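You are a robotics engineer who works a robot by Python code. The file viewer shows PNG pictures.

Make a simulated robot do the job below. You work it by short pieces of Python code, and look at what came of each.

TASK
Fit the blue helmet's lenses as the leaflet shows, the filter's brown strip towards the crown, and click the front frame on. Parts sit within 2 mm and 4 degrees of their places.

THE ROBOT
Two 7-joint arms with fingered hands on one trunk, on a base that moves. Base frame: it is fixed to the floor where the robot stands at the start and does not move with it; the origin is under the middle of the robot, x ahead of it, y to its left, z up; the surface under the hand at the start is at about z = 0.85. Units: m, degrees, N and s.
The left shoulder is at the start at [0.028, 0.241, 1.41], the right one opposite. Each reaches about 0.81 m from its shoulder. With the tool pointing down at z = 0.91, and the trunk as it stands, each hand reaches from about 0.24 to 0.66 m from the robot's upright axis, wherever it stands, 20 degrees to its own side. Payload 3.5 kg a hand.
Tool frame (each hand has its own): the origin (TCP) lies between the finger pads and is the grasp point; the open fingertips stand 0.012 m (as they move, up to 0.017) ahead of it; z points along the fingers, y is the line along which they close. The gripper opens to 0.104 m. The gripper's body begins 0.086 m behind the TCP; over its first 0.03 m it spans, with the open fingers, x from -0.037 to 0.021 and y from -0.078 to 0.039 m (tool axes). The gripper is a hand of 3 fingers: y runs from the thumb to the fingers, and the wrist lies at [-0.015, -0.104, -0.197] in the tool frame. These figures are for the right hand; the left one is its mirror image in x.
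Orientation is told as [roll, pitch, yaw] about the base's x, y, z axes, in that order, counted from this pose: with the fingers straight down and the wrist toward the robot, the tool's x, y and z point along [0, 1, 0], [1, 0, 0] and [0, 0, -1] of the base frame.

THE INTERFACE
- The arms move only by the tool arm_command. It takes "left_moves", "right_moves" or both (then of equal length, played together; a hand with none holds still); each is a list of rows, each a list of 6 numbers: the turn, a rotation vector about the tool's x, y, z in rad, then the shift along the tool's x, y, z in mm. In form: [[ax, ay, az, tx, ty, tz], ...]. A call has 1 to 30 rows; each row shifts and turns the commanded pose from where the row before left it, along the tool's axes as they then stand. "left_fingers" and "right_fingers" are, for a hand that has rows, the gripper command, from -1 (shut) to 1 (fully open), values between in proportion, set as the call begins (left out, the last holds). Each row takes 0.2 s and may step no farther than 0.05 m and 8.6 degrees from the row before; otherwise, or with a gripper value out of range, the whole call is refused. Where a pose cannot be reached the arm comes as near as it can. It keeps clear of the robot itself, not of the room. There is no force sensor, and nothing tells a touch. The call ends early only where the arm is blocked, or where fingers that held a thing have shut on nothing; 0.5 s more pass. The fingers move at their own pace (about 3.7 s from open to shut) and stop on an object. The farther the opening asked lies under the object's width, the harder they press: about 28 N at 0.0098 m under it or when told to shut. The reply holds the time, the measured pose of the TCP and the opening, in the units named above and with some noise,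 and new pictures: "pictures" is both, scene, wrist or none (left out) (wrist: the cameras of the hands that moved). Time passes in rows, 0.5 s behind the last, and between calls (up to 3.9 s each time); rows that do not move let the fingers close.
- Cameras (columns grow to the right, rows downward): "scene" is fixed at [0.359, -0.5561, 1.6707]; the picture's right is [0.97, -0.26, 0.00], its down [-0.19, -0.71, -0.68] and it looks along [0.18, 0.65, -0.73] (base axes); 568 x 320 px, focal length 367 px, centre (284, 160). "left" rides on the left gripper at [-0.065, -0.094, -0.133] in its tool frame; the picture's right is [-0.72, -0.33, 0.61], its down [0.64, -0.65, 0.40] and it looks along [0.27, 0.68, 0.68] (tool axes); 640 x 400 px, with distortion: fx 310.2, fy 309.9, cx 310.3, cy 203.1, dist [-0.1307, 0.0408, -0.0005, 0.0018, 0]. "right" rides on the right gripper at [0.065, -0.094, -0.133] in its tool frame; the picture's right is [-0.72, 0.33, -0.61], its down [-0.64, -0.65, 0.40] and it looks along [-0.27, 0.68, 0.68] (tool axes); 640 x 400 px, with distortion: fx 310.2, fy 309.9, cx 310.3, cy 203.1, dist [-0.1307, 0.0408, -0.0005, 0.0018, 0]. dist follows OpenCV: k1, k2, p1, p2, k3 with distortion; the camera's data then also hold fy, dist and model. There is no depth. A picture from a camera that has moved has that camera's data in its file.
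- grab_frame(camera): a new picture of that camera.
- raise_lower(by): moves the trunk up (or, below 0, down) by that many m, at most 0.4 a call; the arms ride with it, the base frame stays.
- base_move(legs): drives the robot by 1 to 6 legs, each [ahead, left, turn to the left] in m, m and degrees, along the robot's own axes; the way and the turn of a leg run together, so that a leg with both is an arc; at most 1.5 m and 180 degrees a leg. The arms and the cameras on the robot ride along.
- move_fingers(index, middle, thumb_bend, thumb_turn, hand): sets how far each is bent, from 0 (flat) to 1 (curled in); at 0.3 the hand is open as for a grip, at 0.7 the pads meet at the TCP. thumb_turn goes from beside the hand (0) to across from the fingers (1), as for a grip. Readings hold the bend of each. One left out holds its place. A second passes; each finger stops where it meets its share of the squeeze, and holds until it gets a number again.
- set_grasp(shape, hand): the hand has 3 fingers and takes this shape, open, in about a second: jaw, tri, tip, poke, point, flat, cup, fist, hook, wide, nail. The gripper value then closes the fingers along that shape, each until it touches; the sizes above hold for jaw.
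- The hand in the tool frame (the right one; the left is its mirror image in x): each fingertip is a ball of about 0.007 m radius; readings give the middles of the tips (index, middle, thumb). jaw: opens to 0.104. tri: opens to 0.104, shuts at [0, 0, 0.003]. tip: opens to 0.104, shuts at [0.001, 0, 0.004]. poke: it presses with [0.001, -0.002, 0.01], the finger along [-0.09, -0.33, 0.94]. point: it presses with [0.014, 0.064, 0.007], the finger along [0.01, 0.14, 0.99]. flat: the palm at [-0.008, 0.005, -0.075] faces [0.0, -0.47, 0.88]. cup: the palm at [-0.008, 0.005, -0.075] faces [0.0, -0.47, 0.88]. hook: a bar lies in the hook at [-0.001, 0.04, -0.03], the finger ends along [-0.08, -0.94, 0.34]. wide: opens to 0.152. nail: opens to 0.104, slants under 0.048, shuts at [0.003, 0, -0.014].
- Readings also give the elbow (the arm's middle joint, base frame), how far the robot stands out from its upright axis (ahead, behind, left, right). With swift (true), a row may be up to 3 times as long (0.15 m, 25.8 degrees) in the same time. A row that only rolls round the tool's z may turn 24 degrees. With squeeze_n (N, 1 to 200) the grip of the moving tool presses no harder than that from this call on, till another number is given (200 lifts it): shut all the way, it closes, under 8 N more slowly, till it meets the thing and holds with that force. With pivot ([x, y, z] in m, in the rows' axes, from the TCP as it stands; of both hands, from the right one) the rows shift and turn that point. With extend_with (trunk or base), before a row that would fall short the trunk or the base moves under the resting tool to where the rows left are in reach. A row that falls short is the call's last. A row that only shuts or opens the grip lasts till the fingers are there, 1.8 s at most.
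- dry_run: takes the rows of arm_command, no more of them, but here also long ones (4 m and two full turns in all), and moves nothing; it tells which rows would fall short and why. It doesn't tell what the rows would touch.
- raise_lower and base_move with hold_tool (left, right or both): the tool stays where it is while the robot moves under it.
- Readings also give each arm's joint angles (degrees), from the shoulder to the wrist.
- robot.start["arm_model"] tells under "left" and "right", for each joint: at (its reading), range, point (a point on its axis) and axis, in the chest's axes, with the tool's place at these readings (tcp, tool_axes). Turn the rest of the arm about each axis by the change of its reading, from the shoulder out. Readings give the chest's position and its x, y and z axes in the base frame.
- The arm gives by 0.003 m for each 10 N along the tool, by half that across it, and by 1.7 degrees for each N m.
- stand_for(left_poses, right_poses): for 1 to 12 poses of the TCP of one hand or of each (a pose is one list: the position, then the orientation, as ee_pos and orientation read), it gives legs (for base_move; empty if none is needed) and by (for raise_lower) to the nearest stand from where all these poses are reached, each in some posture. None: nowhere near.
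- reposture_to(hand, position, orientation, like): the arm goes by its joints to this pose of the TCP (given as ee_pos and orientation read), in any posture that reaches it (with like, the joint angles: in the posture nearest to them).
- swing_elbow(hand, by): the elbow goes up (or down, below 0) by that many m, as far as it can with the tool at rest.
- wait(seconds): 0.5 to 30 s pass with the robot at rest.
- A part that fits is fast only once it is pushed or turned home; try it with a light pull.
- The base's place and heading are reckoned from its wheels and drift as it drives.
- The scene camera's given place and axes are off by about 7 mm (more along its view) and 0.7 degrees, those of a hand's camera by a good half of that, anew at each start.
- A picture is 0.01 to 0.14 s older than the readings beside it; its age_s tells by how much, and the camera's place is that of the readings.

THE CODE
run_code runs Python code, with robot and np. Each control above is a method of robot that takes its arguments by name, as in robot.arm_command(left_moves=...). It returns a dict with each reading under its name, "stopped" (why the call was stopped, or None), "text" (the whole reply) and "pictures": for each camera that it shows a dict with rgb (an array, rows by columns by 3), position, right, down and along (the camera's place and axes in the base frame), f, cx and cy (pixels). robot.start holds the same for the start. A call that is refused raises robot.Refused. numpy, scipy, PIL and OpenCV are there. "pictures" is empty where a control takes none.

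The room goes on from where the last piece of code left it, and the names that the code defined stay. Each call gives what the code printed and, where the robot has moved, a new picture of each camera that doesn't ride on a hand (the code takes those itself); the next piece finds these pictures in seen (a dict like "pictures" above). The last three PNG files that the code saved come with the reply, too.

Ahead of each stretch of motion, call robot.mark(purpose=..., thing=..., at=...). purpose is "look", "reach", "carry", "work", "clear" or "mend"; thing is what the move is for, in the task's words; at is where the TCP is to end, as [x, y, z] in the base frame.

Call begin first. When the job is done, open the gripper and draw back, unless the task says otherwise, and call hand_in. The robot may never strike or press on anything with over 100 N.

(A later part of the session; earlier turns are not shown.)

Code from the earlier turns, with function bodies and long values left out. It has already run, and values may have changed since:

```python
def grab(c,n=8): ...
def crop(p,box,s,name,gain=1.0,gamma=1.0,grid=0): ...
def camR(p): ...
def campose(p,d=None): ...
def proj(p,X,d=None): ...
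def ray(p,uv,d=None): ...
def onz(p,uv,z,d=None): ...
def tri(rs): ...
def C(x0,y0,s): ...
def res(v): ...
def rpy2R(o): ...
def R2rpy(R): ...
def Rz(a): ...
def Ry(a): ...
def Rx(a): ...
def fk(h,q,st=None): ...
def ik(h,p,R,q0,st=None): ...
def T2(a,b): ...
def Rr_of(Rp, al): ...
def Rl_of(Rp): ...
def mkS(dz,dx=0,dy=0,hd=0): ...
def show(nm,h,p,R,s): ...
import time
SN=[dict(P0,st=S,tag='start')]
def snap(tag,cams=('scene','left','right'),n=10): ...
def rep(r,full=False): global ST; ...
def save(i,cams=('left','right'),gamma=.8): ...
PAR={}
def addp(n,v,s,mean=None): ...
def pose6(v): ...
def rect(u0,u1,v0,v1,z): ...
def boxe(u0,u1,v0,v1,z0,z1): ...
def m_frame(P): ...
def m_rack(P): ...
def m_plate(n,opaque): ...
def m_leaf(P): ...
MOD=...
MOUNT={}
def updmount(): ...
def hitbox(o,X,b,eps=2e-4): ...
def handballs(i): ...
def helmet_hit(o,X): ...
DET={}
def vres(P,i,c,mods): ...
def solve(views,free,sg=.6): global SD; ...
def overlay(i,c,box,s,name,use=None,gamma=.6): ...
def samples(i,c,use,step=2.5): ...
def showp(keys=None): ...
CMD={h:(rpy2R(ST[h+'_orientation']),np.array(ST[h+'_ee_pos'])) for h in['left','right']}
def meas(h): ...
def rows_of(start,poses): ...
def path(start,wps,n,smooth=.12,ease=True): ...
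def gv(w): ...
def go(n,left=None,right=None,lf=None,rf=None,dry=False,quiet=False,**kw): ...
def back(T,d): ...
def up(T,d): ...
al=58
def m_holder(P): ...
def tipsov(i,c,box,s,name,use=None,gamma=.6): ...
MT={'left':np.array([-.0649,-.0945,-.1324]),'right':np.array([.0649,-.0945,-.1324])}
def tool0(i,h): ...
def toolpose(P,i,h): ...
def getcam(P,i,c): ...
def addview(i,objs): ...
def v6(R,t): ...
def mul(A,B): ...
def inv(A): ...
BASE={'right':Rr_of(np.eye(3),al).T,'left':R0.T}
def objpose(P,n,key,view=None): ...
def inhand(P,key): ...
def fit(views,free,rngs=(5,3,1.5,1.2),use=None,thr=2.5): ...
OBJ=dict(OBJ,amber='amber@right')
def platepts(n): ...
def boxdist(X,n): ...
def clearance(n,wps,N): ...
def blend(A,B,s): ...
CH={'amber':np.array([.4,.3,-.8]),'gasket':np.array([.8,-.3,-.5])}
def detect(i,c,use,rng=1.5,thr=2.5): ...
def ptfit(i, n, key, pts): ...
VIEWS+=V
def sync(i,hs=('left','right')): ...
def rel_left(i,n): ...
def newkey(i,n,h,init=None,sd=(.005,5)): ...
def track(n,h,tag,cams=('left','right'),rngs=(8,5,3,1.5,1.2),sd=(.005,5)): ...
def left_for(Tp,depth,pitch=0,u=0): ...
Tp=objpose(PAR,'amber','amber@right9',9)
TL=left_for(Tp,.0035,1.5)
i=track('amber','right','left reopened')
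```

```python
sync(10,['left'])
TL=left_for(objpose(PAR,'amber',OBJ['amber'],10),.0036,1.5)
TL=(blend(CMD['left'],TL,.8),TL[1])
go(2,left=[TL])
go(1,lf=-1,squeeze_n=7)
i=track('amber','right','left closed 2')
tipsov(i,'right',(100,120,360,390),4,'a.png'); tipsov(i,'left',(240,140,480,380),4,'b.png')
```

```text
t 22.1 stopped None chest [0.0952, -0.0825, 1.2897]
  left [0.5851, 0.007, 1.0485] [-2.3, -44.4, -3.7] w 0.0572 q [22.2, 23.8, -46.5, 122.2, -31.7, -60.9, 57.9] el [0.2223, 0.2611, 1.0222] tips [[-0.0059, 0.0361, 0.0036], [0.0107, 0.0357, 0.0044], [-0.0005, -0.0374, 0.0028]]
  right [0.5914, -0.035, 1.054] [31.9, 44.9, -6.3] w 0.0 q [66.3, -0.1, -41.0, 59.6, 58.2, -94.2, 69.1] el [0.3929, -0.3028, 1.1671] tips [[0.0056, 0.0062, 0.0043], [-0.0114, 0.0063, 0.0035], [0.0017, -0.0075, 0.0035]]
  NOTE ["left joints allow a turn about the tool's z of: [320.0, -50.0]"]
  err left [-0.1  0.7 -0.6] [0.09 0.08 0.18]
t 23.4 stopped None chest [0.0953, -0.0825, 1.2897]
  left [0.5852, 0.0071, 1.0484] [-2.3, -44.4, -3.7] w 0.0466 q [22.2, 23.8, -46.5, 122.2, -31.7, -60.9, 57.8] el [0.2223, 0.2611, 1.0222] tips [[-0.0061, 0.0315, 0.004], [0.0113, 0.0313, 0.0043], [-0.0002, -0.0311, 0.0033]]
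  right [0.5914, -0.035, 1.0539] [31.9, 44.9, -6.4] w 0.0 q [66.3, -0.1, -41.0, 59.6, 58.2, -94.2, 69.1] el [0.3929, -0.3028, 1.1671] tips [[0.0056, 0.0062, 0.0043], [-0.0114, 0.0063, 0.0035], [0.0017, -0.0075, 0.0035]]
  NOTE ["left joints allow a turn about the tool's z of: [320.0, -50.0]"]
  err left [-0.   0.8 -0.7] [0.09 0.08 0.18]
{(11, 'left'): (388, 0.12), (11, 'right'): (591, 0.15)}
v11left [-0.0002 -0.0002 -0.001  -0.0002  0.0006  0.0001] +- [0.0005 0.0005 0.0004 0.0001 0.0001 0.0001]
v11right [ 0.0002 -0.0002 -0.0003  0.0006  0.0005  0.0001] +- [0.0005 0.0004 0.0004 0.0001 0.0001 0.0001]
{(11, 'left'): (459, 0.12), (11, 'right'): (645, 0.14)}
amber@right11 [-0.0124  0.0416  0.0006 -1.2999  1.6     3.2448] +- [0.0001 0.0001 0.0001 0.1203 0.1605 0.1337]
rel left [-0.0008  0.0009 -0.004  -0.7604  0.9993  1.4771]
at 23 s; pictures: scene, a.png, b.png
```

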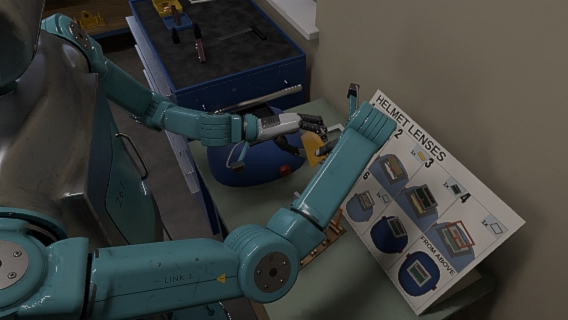

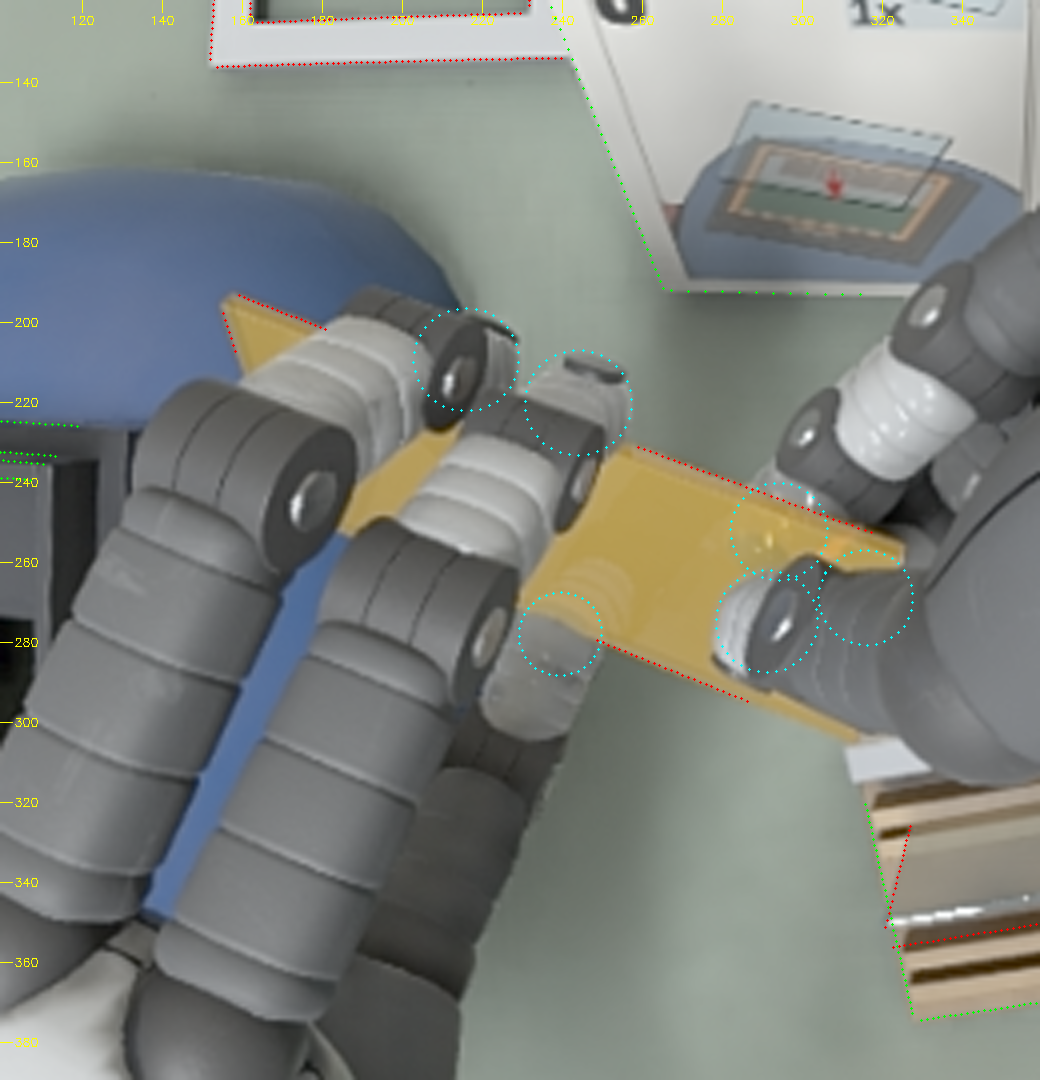

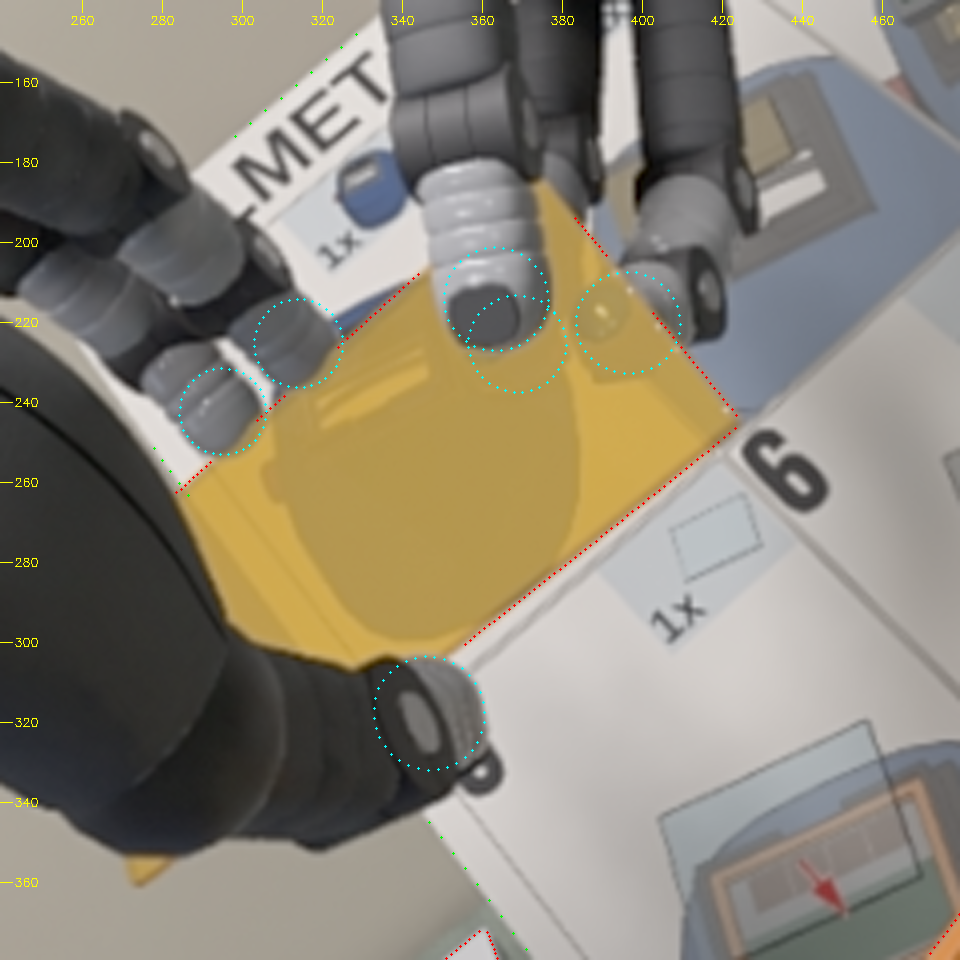

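```python
robot.mark(purpose='clear',thing='amber inner lens',at=[float(x) for x in CMD['right'][1]])
def to_left(i,n):
    k=f'{n}@left{i}'; addp(k,rel_left(i,n),[.005]*3+[5]*3); OBJ[n]=k
to_left(11,'amber')
go(1,rf=gv(.024))
i=track('amber','left','right released')
tipsov(i,'right',(100,120,360,390),4,'a.png'); tipsov(i,'left',(240,140,480,380),4,'b.png')
```

```text
t 25.0 stopped None chest [0.0953, -0.0825, 1.2897]
  left [0.5851, 0.007, 1.0483] [-2.5, -44.5, -3.8] w 0.046 q [22.2, 23.8, -46.5, 122.2, -31.7, -60.9, 57.8] el [0.2223, 0.2611, 1.0222] tips [[-0.006, 0.0304, 0.0043], [0.0111, 0.0297, 0.0028], [-0.0001, -0.0326, 0.0031]]
  right [0.5915, -0.035, 1.054] [32.1, 44.9, -6.4] w 0.0219 q [66.3, -0.1, -40.9, 59.6, 58.2, -94.2, 69.1] el [0.3929, -0.3028, 1.1671] tips [[0.006, 0.0182, 0.0049], [-0.0105, 0.0197, 0.0033], [0.0, -0.0203, 0.0028]]
  NOTE ["right joints allow a turn about the tool's z of: [30.0, -90.0]"]
  err right [-0.2 -0.7 -0.2] [ 0.18 -0.11 -0.18]
{(12, 'left'): (386, 0.12), (12, 'right'): (572, 0.14)}
v12left [ 0.0007  0.0003  0.0007 -0.0001  0.0009 -0.0001] +- [0.0005 0.0005 0.0003 0.0001 0.0001 0.0001]
v12right [-0.0002 -0.0004  0.      0.0003  0.0004 -0.0001] +- [0.0005 0.0004 0.0004 0.0001 0.0001 0.0001]
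{(12, 'left'): (463, 0.12), (12, 'right'): (623, 0.14)}
amber@left12 [-0.0015  0.001  -0.0039 -0.8955  0.7021  1.643 ] +- [0.0001 0.0001 0.0002 0.1194 0.2035 0.127 ]
rel left [-0.0015  0.001  -0.0039 -0.8955  0.7021  1.643 ]
at 25 s; pictures: scene, a.png, b.png
```

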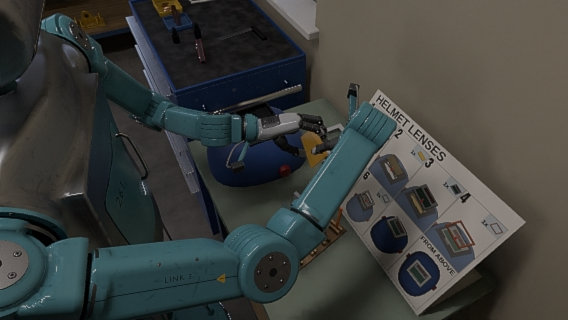

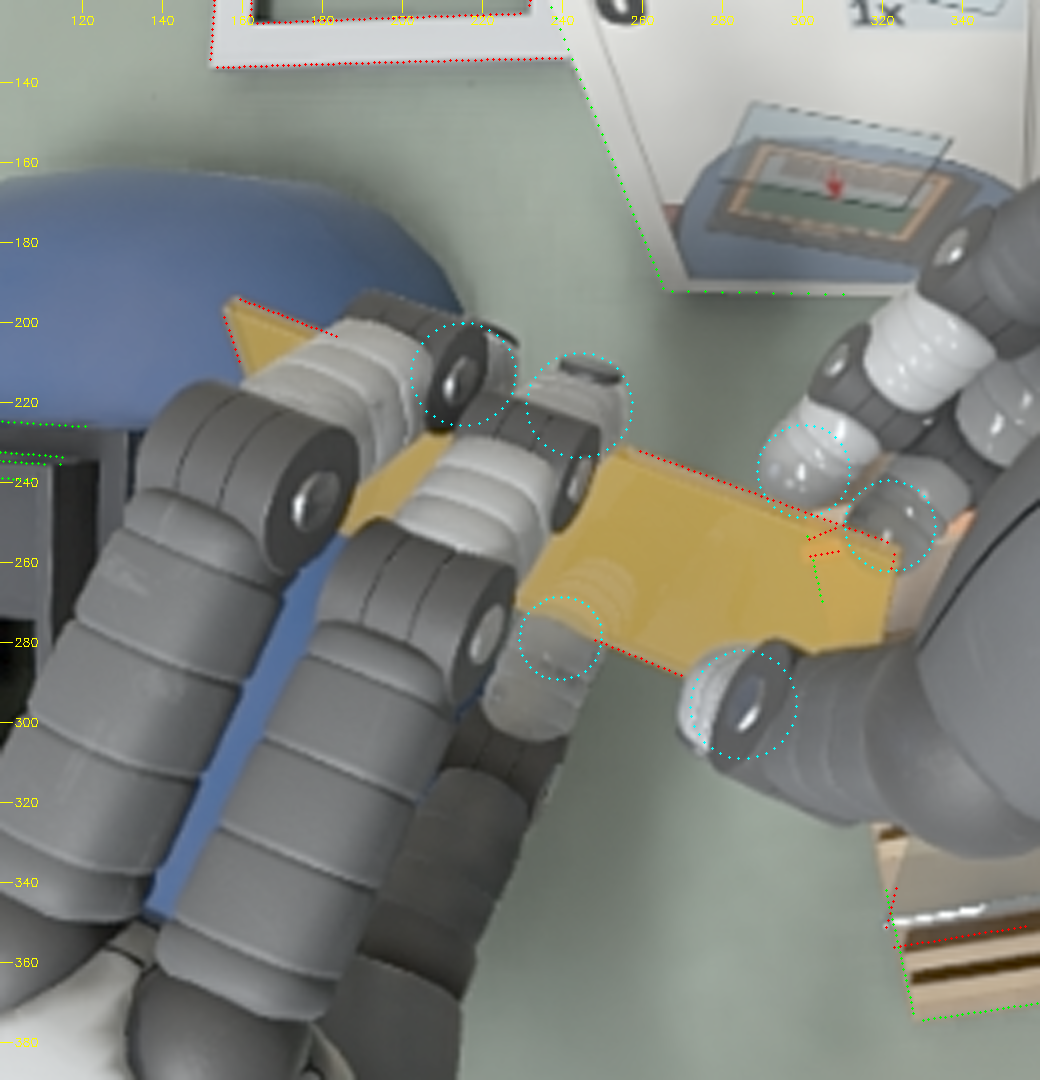

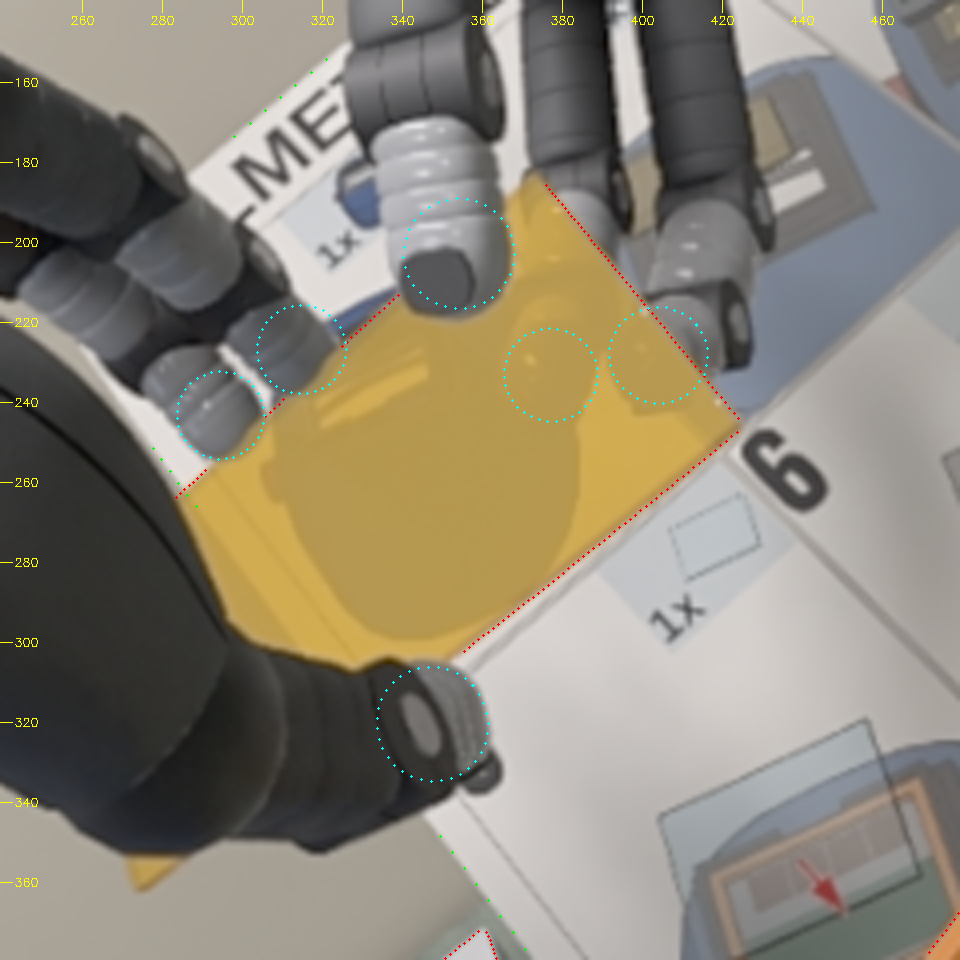

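```python
VIEWS+=[(i,c) for i in (10,12) for c in('left','right')]
def gfree():
    ks=set(['odo'])
    for i,c in VIEWS:
        ks.add('cam_'+c)
        if c!='scene': ks.add(f'v{i}{c}')
        for n in DET[i,c]: ks|={n+'_d',SN[i]['objs'][n]}
    return [k for k in PAR if k in ks]
t0=time.time(); print(solve(VIEWS,gfree()),time.time()-t0); showp([k for k in SD if k[0]!='v'])
def grasp_of(n,off):
    R,t=objpose(PAR,n,n); return (Rr_of(R,al),t+R@off)
OFFF=np.array([.031,-.039,0]); GF=grasp_of('filter',OFFF)
def camat(T,h):
    R,t=T; p=dict(SN[-1][h]); Rc=R@MOUNT[h]; p.update(position=t+R@MT[h],right=Rc[:,0],down=Rc[:,1],along=Rc[:,2]); return p
Rh,th=pose6(PAR['holder']); cs=np.array([(u,v,0) for u in(-.05,.05) for v in(-.06,.06)])@Rh.T+th
for d in[.04,.06,.08]: print(d,proj(camat(back(GF,d),'right'),cs).round().tolist(),camat(back(GF,d),'right')['position'])
```

```text
{(0, 'scene'): (528, 0.12), (2, 'scene'): (492, 0.12), (0, 'left'): (1090, 0.15), (0, 'right'): (990, 0.14), (1, 'left'): (1198, 0.14), (1, 'right'): (746, 0.12), (2, 'left'): (1307, 0.13), (2, 'right'): (692, 0.13), (3, 'left'): (410, 0.1), (3, 'right'): (756, 0.11), (4, 'right'): (536, 0.11), (6, 'left'): (476, 0.1), (6, 'right'): (702, 0.13), (10, 'left'): (511, 0.1), (10, 'right'): (645, 0.16), (12, 'left'): (463, 0.1), (12, 'right'): (623, 0.15)} 32.827088594436646
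holder [ 0.495   0.1935  0.9885  0.0637 -0.2123 11.5167] +- [0.0004 0.0005 0.0004 0.0651 0.0704 0.048 ]
holder_d [ 0.0496  0.0594  0.0457  0.0559  0.0153  0.0163  0.0571  0.067   0.0049  0.014   0.0035 -0.0331  0.0064  0.0478] +- [0.0001 0.0001 0.0001 0.0001 0.0001 0.0001 0.0001 0.0001 0.0002 0.0001 0.0001 0.0001 0.0001 0.0001]
frame [ 0.7274  0.1723  0.8618  0.009   0.0069 11.9384] +- [0.0004 0.0006 0.0005 0.074  0.0759 0.0779]
frame_d [0.0541 0.064  0.0397 0.0498 0.01  ] +- [0.0001 0.0001 0.0001 0.0001 0.004 ]
rack [ 0.5335 -0.0993  0.8576 -0.0444 -0.0275 25.8144] +- [0.0003 0.0005 0.0004 0.0632 0.0706 0.049 ]
rack_d [0.0878 0.0697] +- [0.0001 0.0001]
filter [ 0.5537 -0.0898  0.9023  0.0393 -0.3349 25.8036] +- [0.0003 0.0005 0.0005 0.0572 0.1227 0.0632]
filter_d [0.045  0.0547 0.0045] +- [0.0003 0.0001 0.    ]
gasket [ 0.5954 -0.0696  0.9027  0.0489  4.2807 25.7979] +- [0.0003 0.0004 0.0005 0.0541 0.1256 0.0678]
gasket_d [0.045  0.0549 0.0018 0.0058] +- [0.0003 0.0001 0.     0.0001]
clear [ 0.5155 -0.1079  0.9065 -0.0237  1.0338 26.0531] +- [0.0004 0.0005 0.0004 0.0809 0.1876 0.1172]
clear_d [0.045  0.0544 0.0013] +- [0.0002 0.0001 0.0001]
amber [ 0.4739 -0.1282  0.8839  0.0126 -0.1989 25.7338] +- [0.0004 0.0005 0.0006 0.0975 0.6757 0.0979]
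amber_d [0.025  0.0535 0.0014] +- [0.0001 0.0001 0.0001]
leaf [  0.7409  -0.137    0.985    0.05   -59.8851  11.8215] +- [0.0004 0.0005 0.0004 0.0637 0.0615 0.0675]
leaf_d [0.1503 0.2102] +- [0.0002 0.0002]
cam_scene [-0.013   0.0051  0.0009 -0.0002  0.0031  0.0134] +- [0.001  0.0013 0.0009 0.0013 0.001  0.0009]
cam_left [ 0.0035  0.0024  0.0042 -0.0027 -0.0032 -0.0017] +- [0.0008 0.0008 0.0006 0.0004 0.0005 0.0004]
cam_right [-0.0029 -0.0013 -0.0077  0.0006 -0.0019 -0.0016] +- [0.0007 0.0006 0.0006 0.0004 0.0004 0.0004]
odo [ 0.0007 -0.0001  0.0104] +- [0.0004 0.0005 0.0379]
amber@right [-0.012   0.0415  0.0008 -1.3964  5.2844  1.785 ] +- [0.0004 0.0005 0.0003 0.1194 0.1556 0.1304]
amber@right10 [-0.0114  0.0421  0.0007 -1.1499  1.5352  1.9095] +- [0.0004 0.0005 0.0003 0.125  0.1868 0.1354]
amber@left12 [-0.0015  0.0009 -0.0038 -0.8417  0.72    1.5772] +- [0.0004 0.0005 0.0003 0.1249 0.2232 0.1356]
0.04 [[-69.0, 88.0], [-155.0, 27.0], [76.0, 56.0], [17.0, 23.0]] [ 0.5003 -0.1994  1.1133]
0.06 [[-59.0, 106.0], [-136.0, 49.0], [75.0, 71.0], [19.0, 37.0]] [ 0.5049 -0.209   1.1303]
0.08 [[-51.0, 122.0], [-120.0, 68.0], [73.0, 84.0], [20.0, 51.0]] [ 0.5094 -0.2186  1.1472]
at 25 s; pictures: none, as the robot has not moved
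```

```python
def holder_T():
    v=PAR[OBJ['holder']]; return Rz(v[5]),v[:3].copy()
def place_T(n,u,z):
    Rh,th=holder_T(); return mul((Rh,th+Rh@[u,0,z]),inv(inhand(PAR,OBJ[n])))
def rel_holder(i,n):
    T=mul(inv(pose6(PAR[SN[i]['objs']['holder']])),objpose(PAR,n,SN[i]['objs'][n],i)); v=v6(*T); return np.r_[v[:3]*1000,v[3:]].round(2)
def tips_holder(i,h='left'):
    R,t=mul(inv(holder_T()),toolpose(PAR,i,h)); return ((np.array(SN[i]['st'][h+'_fingertips'])@R.T+t)*1000).round(1).tolist()
def carry_wps(T1):
    T0=CMD['left']; a=(T0[0],T0[1]+T0[0][:,0]*.05)
    b=(blend(T0,T1,.85),T1[1]+(a[1]-T1[1])*[.2,.2,0]+[0,0,.035])
    return [a,b,T1]
sync(12)
T1=place_T('amber',-.013,.009)
wps=carry_wps(T1); print(go(16,left=wps,dry=True))
robot.mark(purpose='carry',thing='amber inner lens',at=[float(x) for x in place_T('amber',-.013,-.008)[1]])
go(16,left=wps)
i=track('amber','left','amber above',rngs=(4,2,1.2)); print(rel_holder(i,'amber'),tips_holder(i))
tipsov(i,'right',(0,180,200,380),6,'a.png'); tipsov(i,'left',(230,130,490,400),5,'b.png')
```

```text
every row is in reach
left fingertips at the last pose, as now bent (base frame): [[0.514, 0.19, 0.998], [0.511, 0.206, 0.998], [0.452, 0.185, 0.998]]
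t 28.7 stopped None chest [0.0952, -0.0826, 1.2902]
  left [0.4828, 0.1925, 1.0009] [1.0, -0.9, 10.3] w 0.0458 q [19.9, 47.7, -24.0, 134.7, 23.7, -95.3, 52.9] el [0.1979, 0.375, 1.0932] tips [[-0.006, 0.0304, 0.0043], [0.0111, 0.0297, 0.0028], [-0.0007, -0.0325, 0.0029]]
  right [0.5915, -0.035, 1.054] [32.1, 44.9, -6.4] w 0.0219 q [66.3, -0.1, -41.0, 59.6, 58.2, -94.1, 69.0] el [0.3929, -0.3028, 1.1671] tips [[0.006, 0.0182, 0.0049], [-0.0105, 0.0197, 0.0033], [0.0, -0.0203, 0.0028]]
  NOTE ["left joints allow a turn about the tool's z of: [240.0, -30.0]"]
  err left [-1.   2.3 -0.4] [ 0.17 -0.18  0.37]
{(13, 'left'): (1029, 0.14), (13, 'right'): (718, 0.22)}
v13left [ 0.0002 -0.0025  0.0003  0.     -0.0006 -0.0004] +- [0.0003 0.0003 0.0002 0.     0.     0.0001]
v13right [-0.0005 -0.0004  0.0002  0.      0.0002 -0.0003] +- [0.0005 0.0005 0.0004 0.0001 0.0001 0.0001]
{(13, 'left'): (1127, 0.13), (13, 'right'): (799, 0.21)}
amber@left13 [-0.001   0.0005 -0.0047  0.6014  0.0707  2.0793] +- [0.0001 0.0001 0.0001 0.1328 0.2186 0.1354]
rel left [-0.001   0.0005 -0.0047  0.6014  0.0707  2.0793]
[-13.12   0.78   7.69   1.44  -0.8    0.85] [[18.1, -6.4, 8.5], [17.7, 10.7, 10.3], [-44.7, 0.3, 8.8]]
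at 29 s; pictures: scene, a.png, b.png
```

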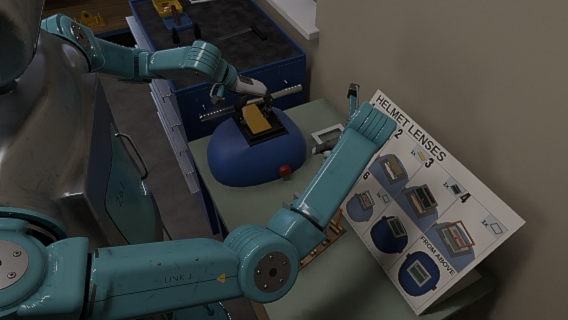

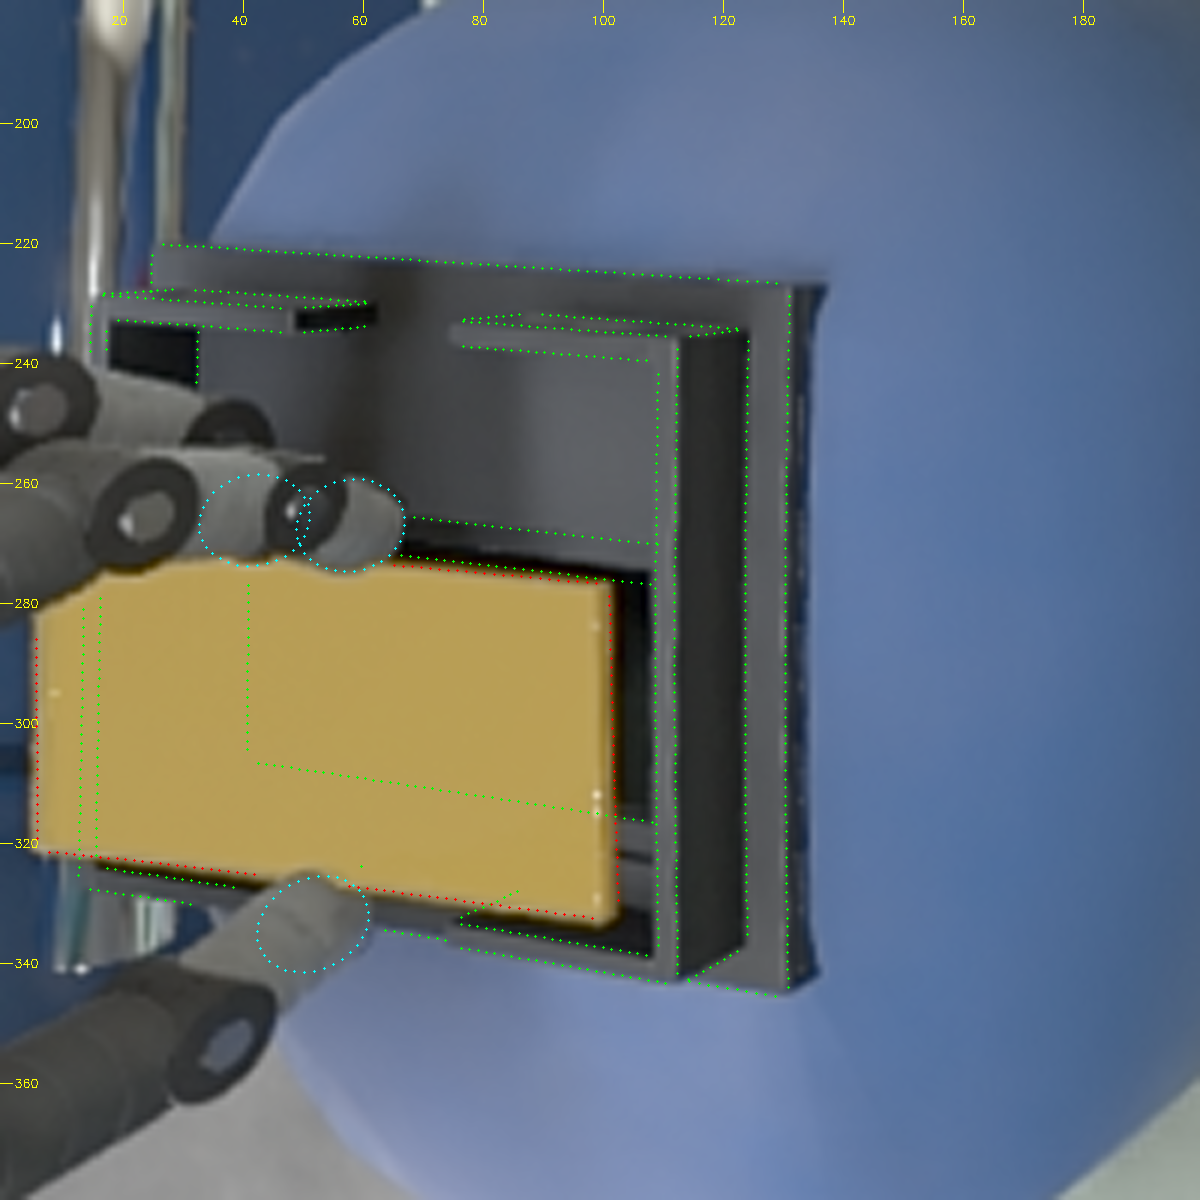

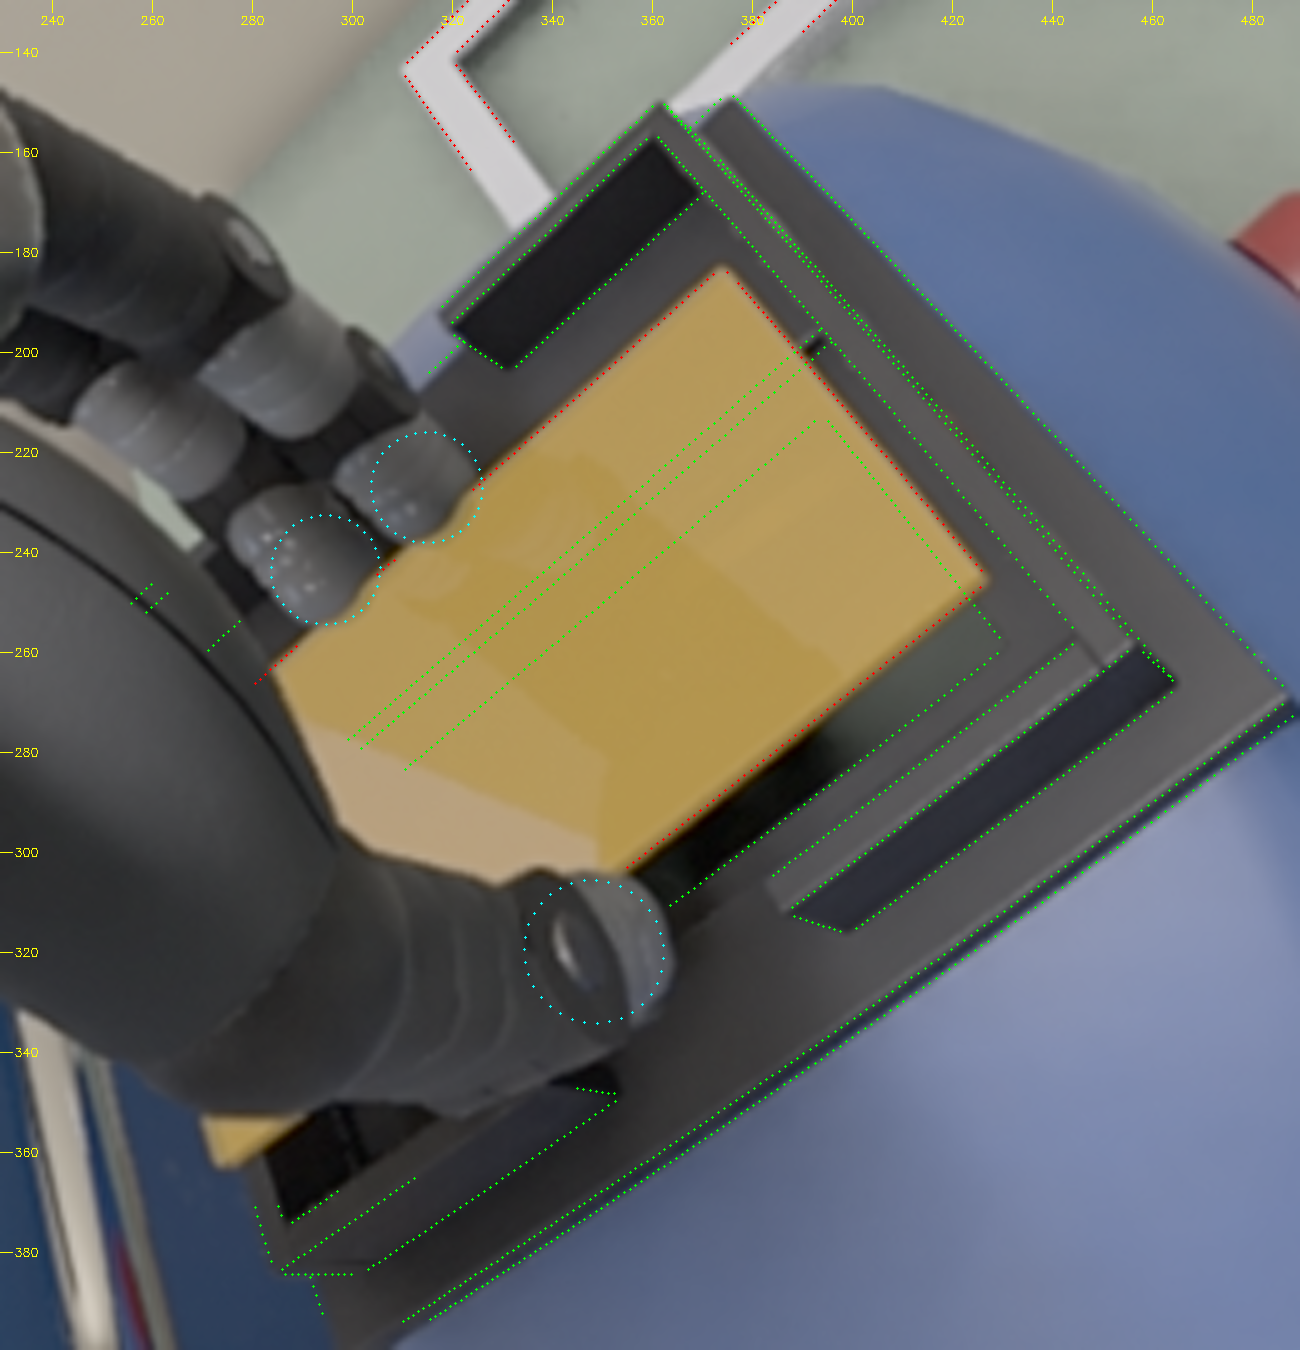

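```python
import inspect
addp('pocket_d',[-.0395,.055],.003)
_mh2=m_holder
def m_holder3(P):
    E,B=_mh2(P); Hu,Hv,iu,iv,wh,nw,fu,fv,ft,su,sd,w0_,w1,wv=P['holder_d']; s0_,sv=P['pocket_d']
    B=B[:-2]+[(-fu,s0_,-fv,fv,-wh-ft,-wh),(su,fu,-fv,fv,-wh-ft,-wh)]
    return E+[((s0_,-sv,-wh),(s0_,sv,-wh)),((s0_,-sv,-wh-sd),(s0_,sv,-wh-sd)),((s0_,sv,-wh-sd),(su,sv,-wh-sd))],B
MOD['holder']=m_holder3
_samples2=samples
def samples(i,c,use,step=2.5):
    out=_samples2(i,c,use,step); objs=SN[i]['objs']; cam=getcam(PAR,i,c)
    for m in('amber','clear'):
        if m in objs and objs[m]!=m:
            R,t=objpose(PAR,m,objs[m],i); a,b,h=PAR[m+'_d'][:3]; o=cam['position']; keep=[]
            E={n:np.array(MOD[n](PAR)[0],float) for n in objs}; T={n:objpose(PAR,n,objs[n],i) for n in objs}
            if not out: continue
            X=np.array([T[s[0]][0]@(E[s[0]][s[1],0]+(E[s[0]][s[1],1]-E[s[0]][s[1],0])*s[2])+T[s[0]][1] for s in out])
            a_,z_=hitbox((o-t)@R,(X-t)@R,(-a,a,-b,b,-h,h),-.0008); hid=(a_<z_)&(a_<1)&(z_>0)
            out=[s for s,hd in zip(out,hid) if s[0]==m or not hd]
    return out
V=[(13,'left'),(13,'right')]
for v in V+[(6,'right')]: DET[v]=detect(*v,list(SN[v[0]]['objs']),1.5)
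VIEWS+=V
print(solve(VIEWS,gfree()+['pocket_d'])); showp([k for k in SD if k[0]!='v' or '13' in k]); print(rel_holder(13,'amber'))
sav={k:v.copy() for k,v in PAR.items()}; sd_={v:dict(DET[v]) for v in V}
CHs=CH; CH={}; PAR['amber_d']=np.array([.0255,.054,.0015])
fit(V,['amber@left13','v13left','v13right'],(1.5,1.2)); print(rel_holder(13,'amber'))
crop(SN[13]['right'],(60,255,140,345),12,'a.png',1,.45,10); overlay(13,'right',(60,255,140,345),12,'b.png',gamma=.45)
```

```text
{(0, 'scene'): (528, 0.13), (2, 'scene'): (492, 0.13), (0, 'left'): (1090, 0.14), (0, 'right'): (990, 0.15), (1, 'left'): (1198, 0.15), (1, 'right'): (746, 0.11), (2, 'left'): (1307, 0.13), (2, 'right'): (692, 0.13), (3, 'left'): (410, 0.11), (3, 'right'): (756, 0.12), (4, 'right'): (536, 0.1), (6, 'left'): (476, 0.1), (6, 'right'): (725, 0.13), (10, 'left'): (511, 0.09), (10, 'right'): (645, 0.16), (12, 'left'): (463, 0.09), (12, 'right'): (623, 0.15), (13, 'left'): (1118, 0.13), (13, 'right'): (790, 0.21)}
holder [ 0.4951  0.1935  0.9887  0.0689 -0.1274 11.5263] +- [0.0003 0.0005 0.0003 0.056  0.0586 0.0429]
holder_d [ 0.0495  0.0594  0.0457  0.0558  0.0153  0.0163  0.0571  0.067   0.005   0.0141  0.0035 -0.0331  0.0064  0.0478] +- [0.0001 0.0001 0.0001 0.0001 0.0001 0.0001 0.0001 0.0001 0.0001 0.0001 0.0001 0.0001 0.0001 0.0001]
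frame [ 0.7274  0.1721  0.8619  0.0224  0.0033 11.9455] +- [0.0003 0.0005 0.0004 0.0708 0.0725 0.0708]
frame_d [0.054  0.064  0.0397 0.0498 0.01  ] +- [0.0001 0.0001 0.0001 0.0001 0.004 ]
rack [ 0.5334 -0.0993  0.8577 -0.0369 -0.0567 25.7951] +- [0.0003 0.0004 0.0004 0.0615 0.0657 0.0464]
rack_d [0.0877 0.0697] +- [0.0001 0.0001]
filter [ 0.5536 -0.0898  0.9025  0.0281 -0.362  25.7908] +- [0.0003 0.0004 0.0004 0.057  0.1229 0.062 ]
filter_d [0.045  0.0546 0.0045] +- [0.0003 0.0001 0.    ]
gasket [ 0.5952 -0.0697  0.903   0.098   4.3459 25.8754] +- [0.0003 0.0004 0.0004 0.0521 0.1078 0.0634]
gasket_d [0.045  0.0549 0.0018 0.0058] +- [0.0003 0.0001 0.     0.0001]
clear [ 0.5154 -0.1079  0.9066 -0.0214  1.0749 26.071 ] +- [0.0003 0.0004 0.0004 0.0803 0.1801 0.1157]
clear_d [0.045  0.0544 0.0013] +- [0.0002 0.0001 0.0001]
amber [ 0.474  -0.1282  0.884   0.0166 -0.2113 25.7227] +- [0.0004 0.0005 0.0005 0.0976 0.6732 0.097 ]
amber_d [0.0251 0.0536 0.0013] +- [0.0001 0.0001 0.0001]
leaf [  0.7408  -0.1371   0.9851   0.0523 -59.897   11.8   ] +- [0.0003 0.0004 0.0003 0.0619 0.0588 0.0647]
leaf_d [0.1503 0.2102] +- [0.0001 0.0002]
cam_scene [-0.013   0.0055  0.0011 -0.0005  0.003   0.0135] +- [0.0009 0.0013 0.0009 0.0013 0.001  0.0009]
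cam_left [ 0.004   0.0022  0.0042 -0.0026 -0.0033 -0.0018] +- [0.0007 0.0007 0.0006 0.0004 0.0004 0.0004]
cam_right [-0.003  -0.001  -0.0076  0.0005 -0.0019 -0.0017] +- [0.0007 0.0006 0.0006 0.0004 0.0004 0.0003]
odo [ 0.0007  0.0001 -0.0078] +- [0.0004 0.0005 0.0369]
amber@right [-0.012   0.0416  0.0007 -1.4476  5.2917  1.8148] +- [0.0004 0.0004 0.0003 0.1176 0.1523 0.1282]
amber@right10 [-0.0114  0.0422  0.0007 -1.1803  1.6094  1.9396] +- [0.0004 0.0004 0.0003 0.1241 0.1829 0.1341]
amber@left12 [-0.0014  0.0009 -0.0038 -0.8695  0.7839  1.5833] +- [0.0004 0.0005 0.0003 0.1244 0.2194 0.1352]
v13left [-0.     -0.0018  0.      0.0001 -0.0005 -0.0002] +- [0.0005 0.0005 0.0004 0.0002 0.0002 0.0002]
v13right [-0.0003 -0.0005  0.0002 -0.      0.0001 -0.0002] +- [0.0006 0.0005 0.0005 0.0002 0.0002 0.0002]
amber@left13 [-0.0009  0.0005 -0.0048  0.5538  0.1855  2.0371] +- [0.0004 0.0005 0.0003 0.1489 0.2422 0.1329]
pocket_d [-0.0387  0.0552] +- [0.0005 0.0003]
[-13.01   0.95   7.56   1.38  -0.72   0.79]
{(13, 'left'): (1125, 0.14), (13, 'right'): (770, 0.18)}
amber@left13 [-0.0009  0.0008 -0.0048  0.1107  1.2436  1.9209] +- [0.0001 0.0001 0.0001 0.1266 0.1895 0.1094]
v13left [ 0.     -0.0017  0.      0.0001 -0.0005 -0.0002] +- [0.0003 0.0003 0.0002 0.     0.     0.0001]
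v13right [-0.0003 -0.0003  0.0003  0.      0.0001 -0.0002] +- [0.0005 0.0004 0.0004 0.0001 0.0001 0.0001]
[-13.03   1.26   7.53   0.94   0.34   0.69]
at 29 s; pictures: a.png, b.png
```

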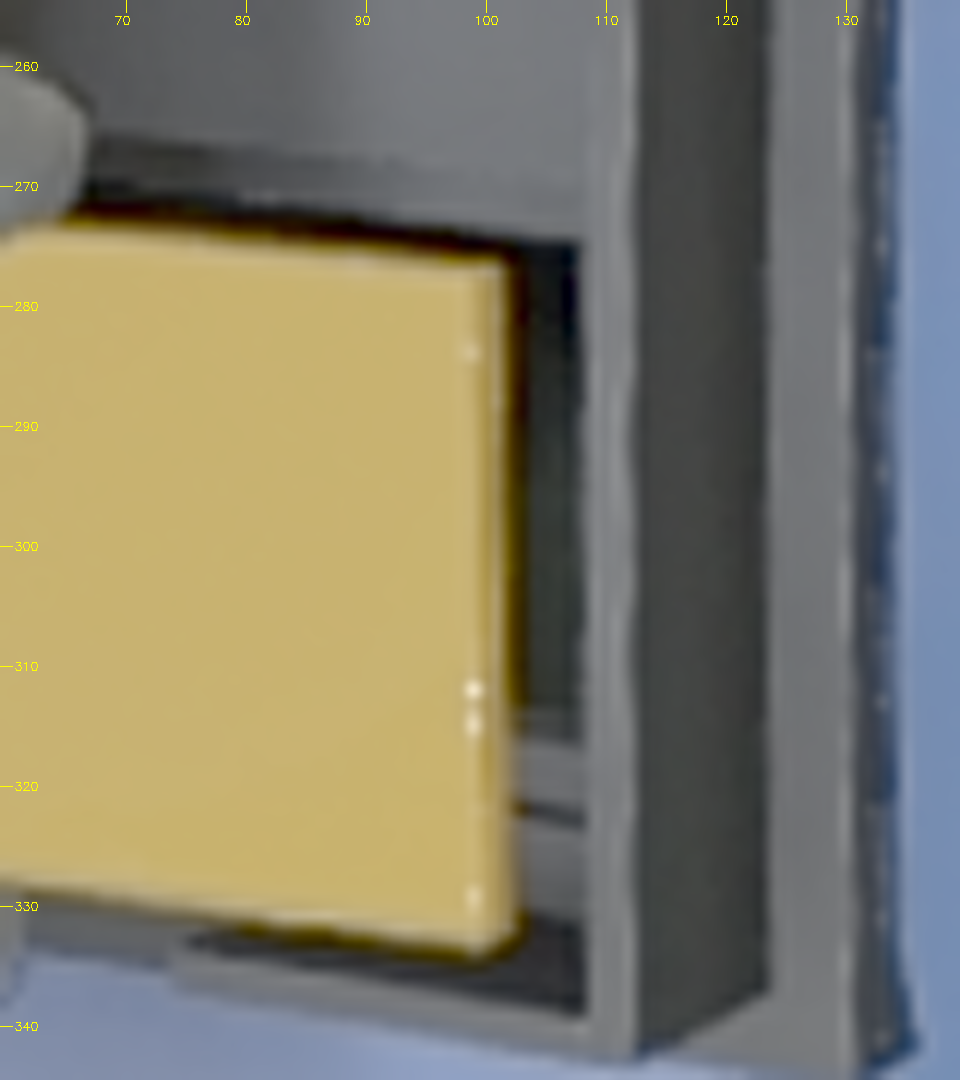

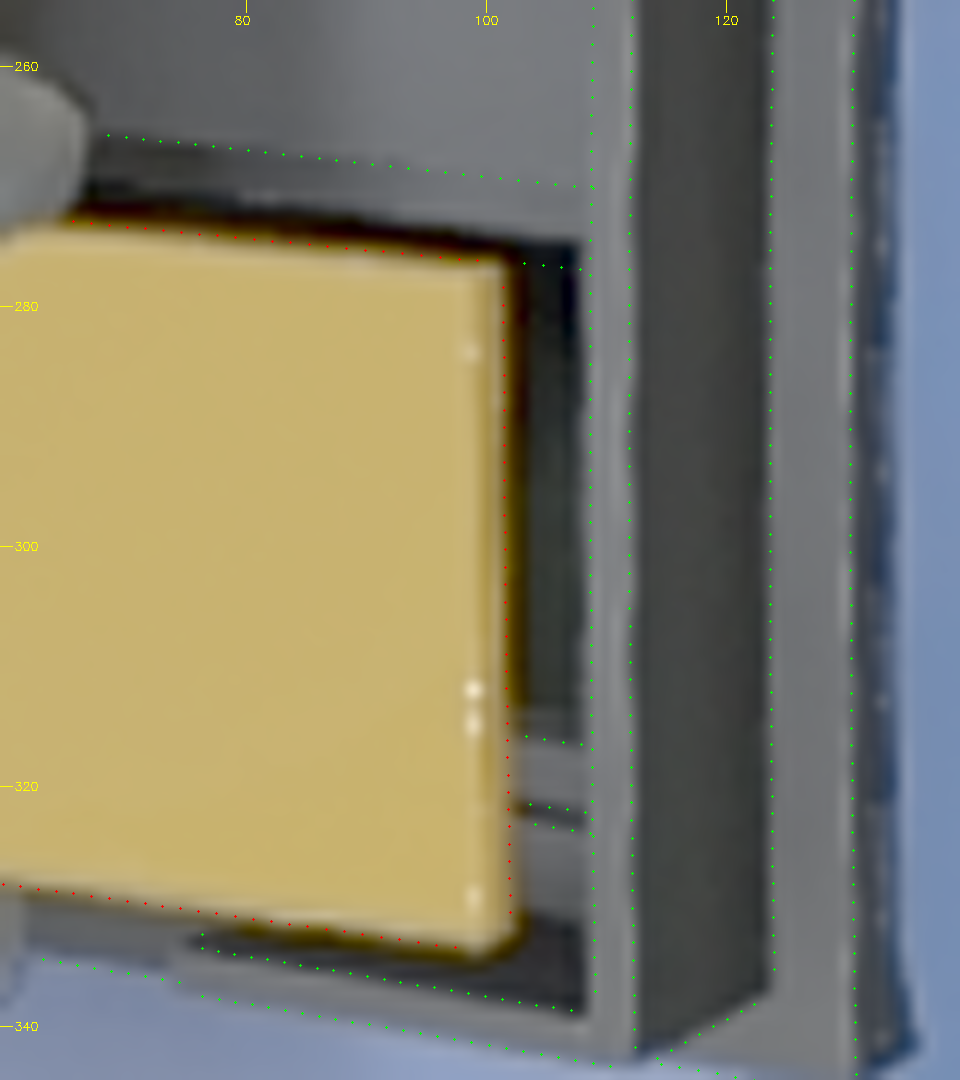

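```python
sync(13,['left'])
T2=place_T('amber',-.0123,-.0085)
go(5,left=[up(T2,.010),T2])
i=track('amber','left','amber down',rngs=(2,1.2)); print(rel_holder(i,'amber'),tips_holder(i))
tipsov(i,'right',(0,200,160,380),6,'a.png'); tipsov(i,'left',(230,110,500,400),4,'b.png')
```

```text
t 30.0 stopped None chest [0.0939, -0.0826, 1.2899]
  left [0.4844, 0.1899, 0.9851] [0.0, -1.1, 9.4] w 0.0453 q [17.3, 47.8, -24.1, 133.4, 22.4, -91.0, 52.7] el [0.1882, 0.3758, 1.0897] tips [[-0.006, 0.0304, 0.0043], [0.0111, 0.0297, 0.0028], [-0.0007, -0.0325, 0.0029]]
  right [0.5914, -0.035, 1.0541] [32.1, 44.9, -6.4] w 0.0219 q [66.3, -0.1, -41.0, 59.6, 58.2, -94.1, 69.0] el [0.3929, -0.3028, 1.1671] tips [[0.006, 0.0182, 0.0049], [-0.0105, 0.0197, 0.0033], [0.0, -0.0203, 0.0028]]
  NOTE ["left joints allow a turn about the tool's z of: [240.0, -30.0]"]
  err left [ 0.5 -0.5  0.1] [ 0.04  0.16 -0.21]
{(14, 'left'): (984, 0.13), (14, 'right'): (708, 0.14)}
v14left [ 0.0002 -0.0009  0.0003 -0.0001  0.0005  0.0006] +- [0.0003 0.0003 0.0002 0.     0.     0.0001]
v14right [-0.0004 -0.0003  0.0001  0.0001  0.0002 -0.0003] +- [0.0005 0.0004 0.0004 0.0001 0.0001 0.0001]
{(14, 'left'): (1078, 0.13), (14, 'right'): (759, 0.14)}
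amber@left14 [-0.0008  0.0011 -0.005  -1.3167  1.5355  1.6936] +- [0.0001 0.0001 0.0001 0.1514 0.1876 0.1205]
rel left [-0.0008  0.0011 -0.005  -1.3167  1.5355  1.6936]
[-12.19  -1.    -7.95  -1.44   0.45  -0.4 ] [[18.7, -9.2, -6.6], [18.6, 7.9, -5.1], [-44.0, -1.6, -6.5]]
at 30 s; pictures: scene, a.png, b.png
```

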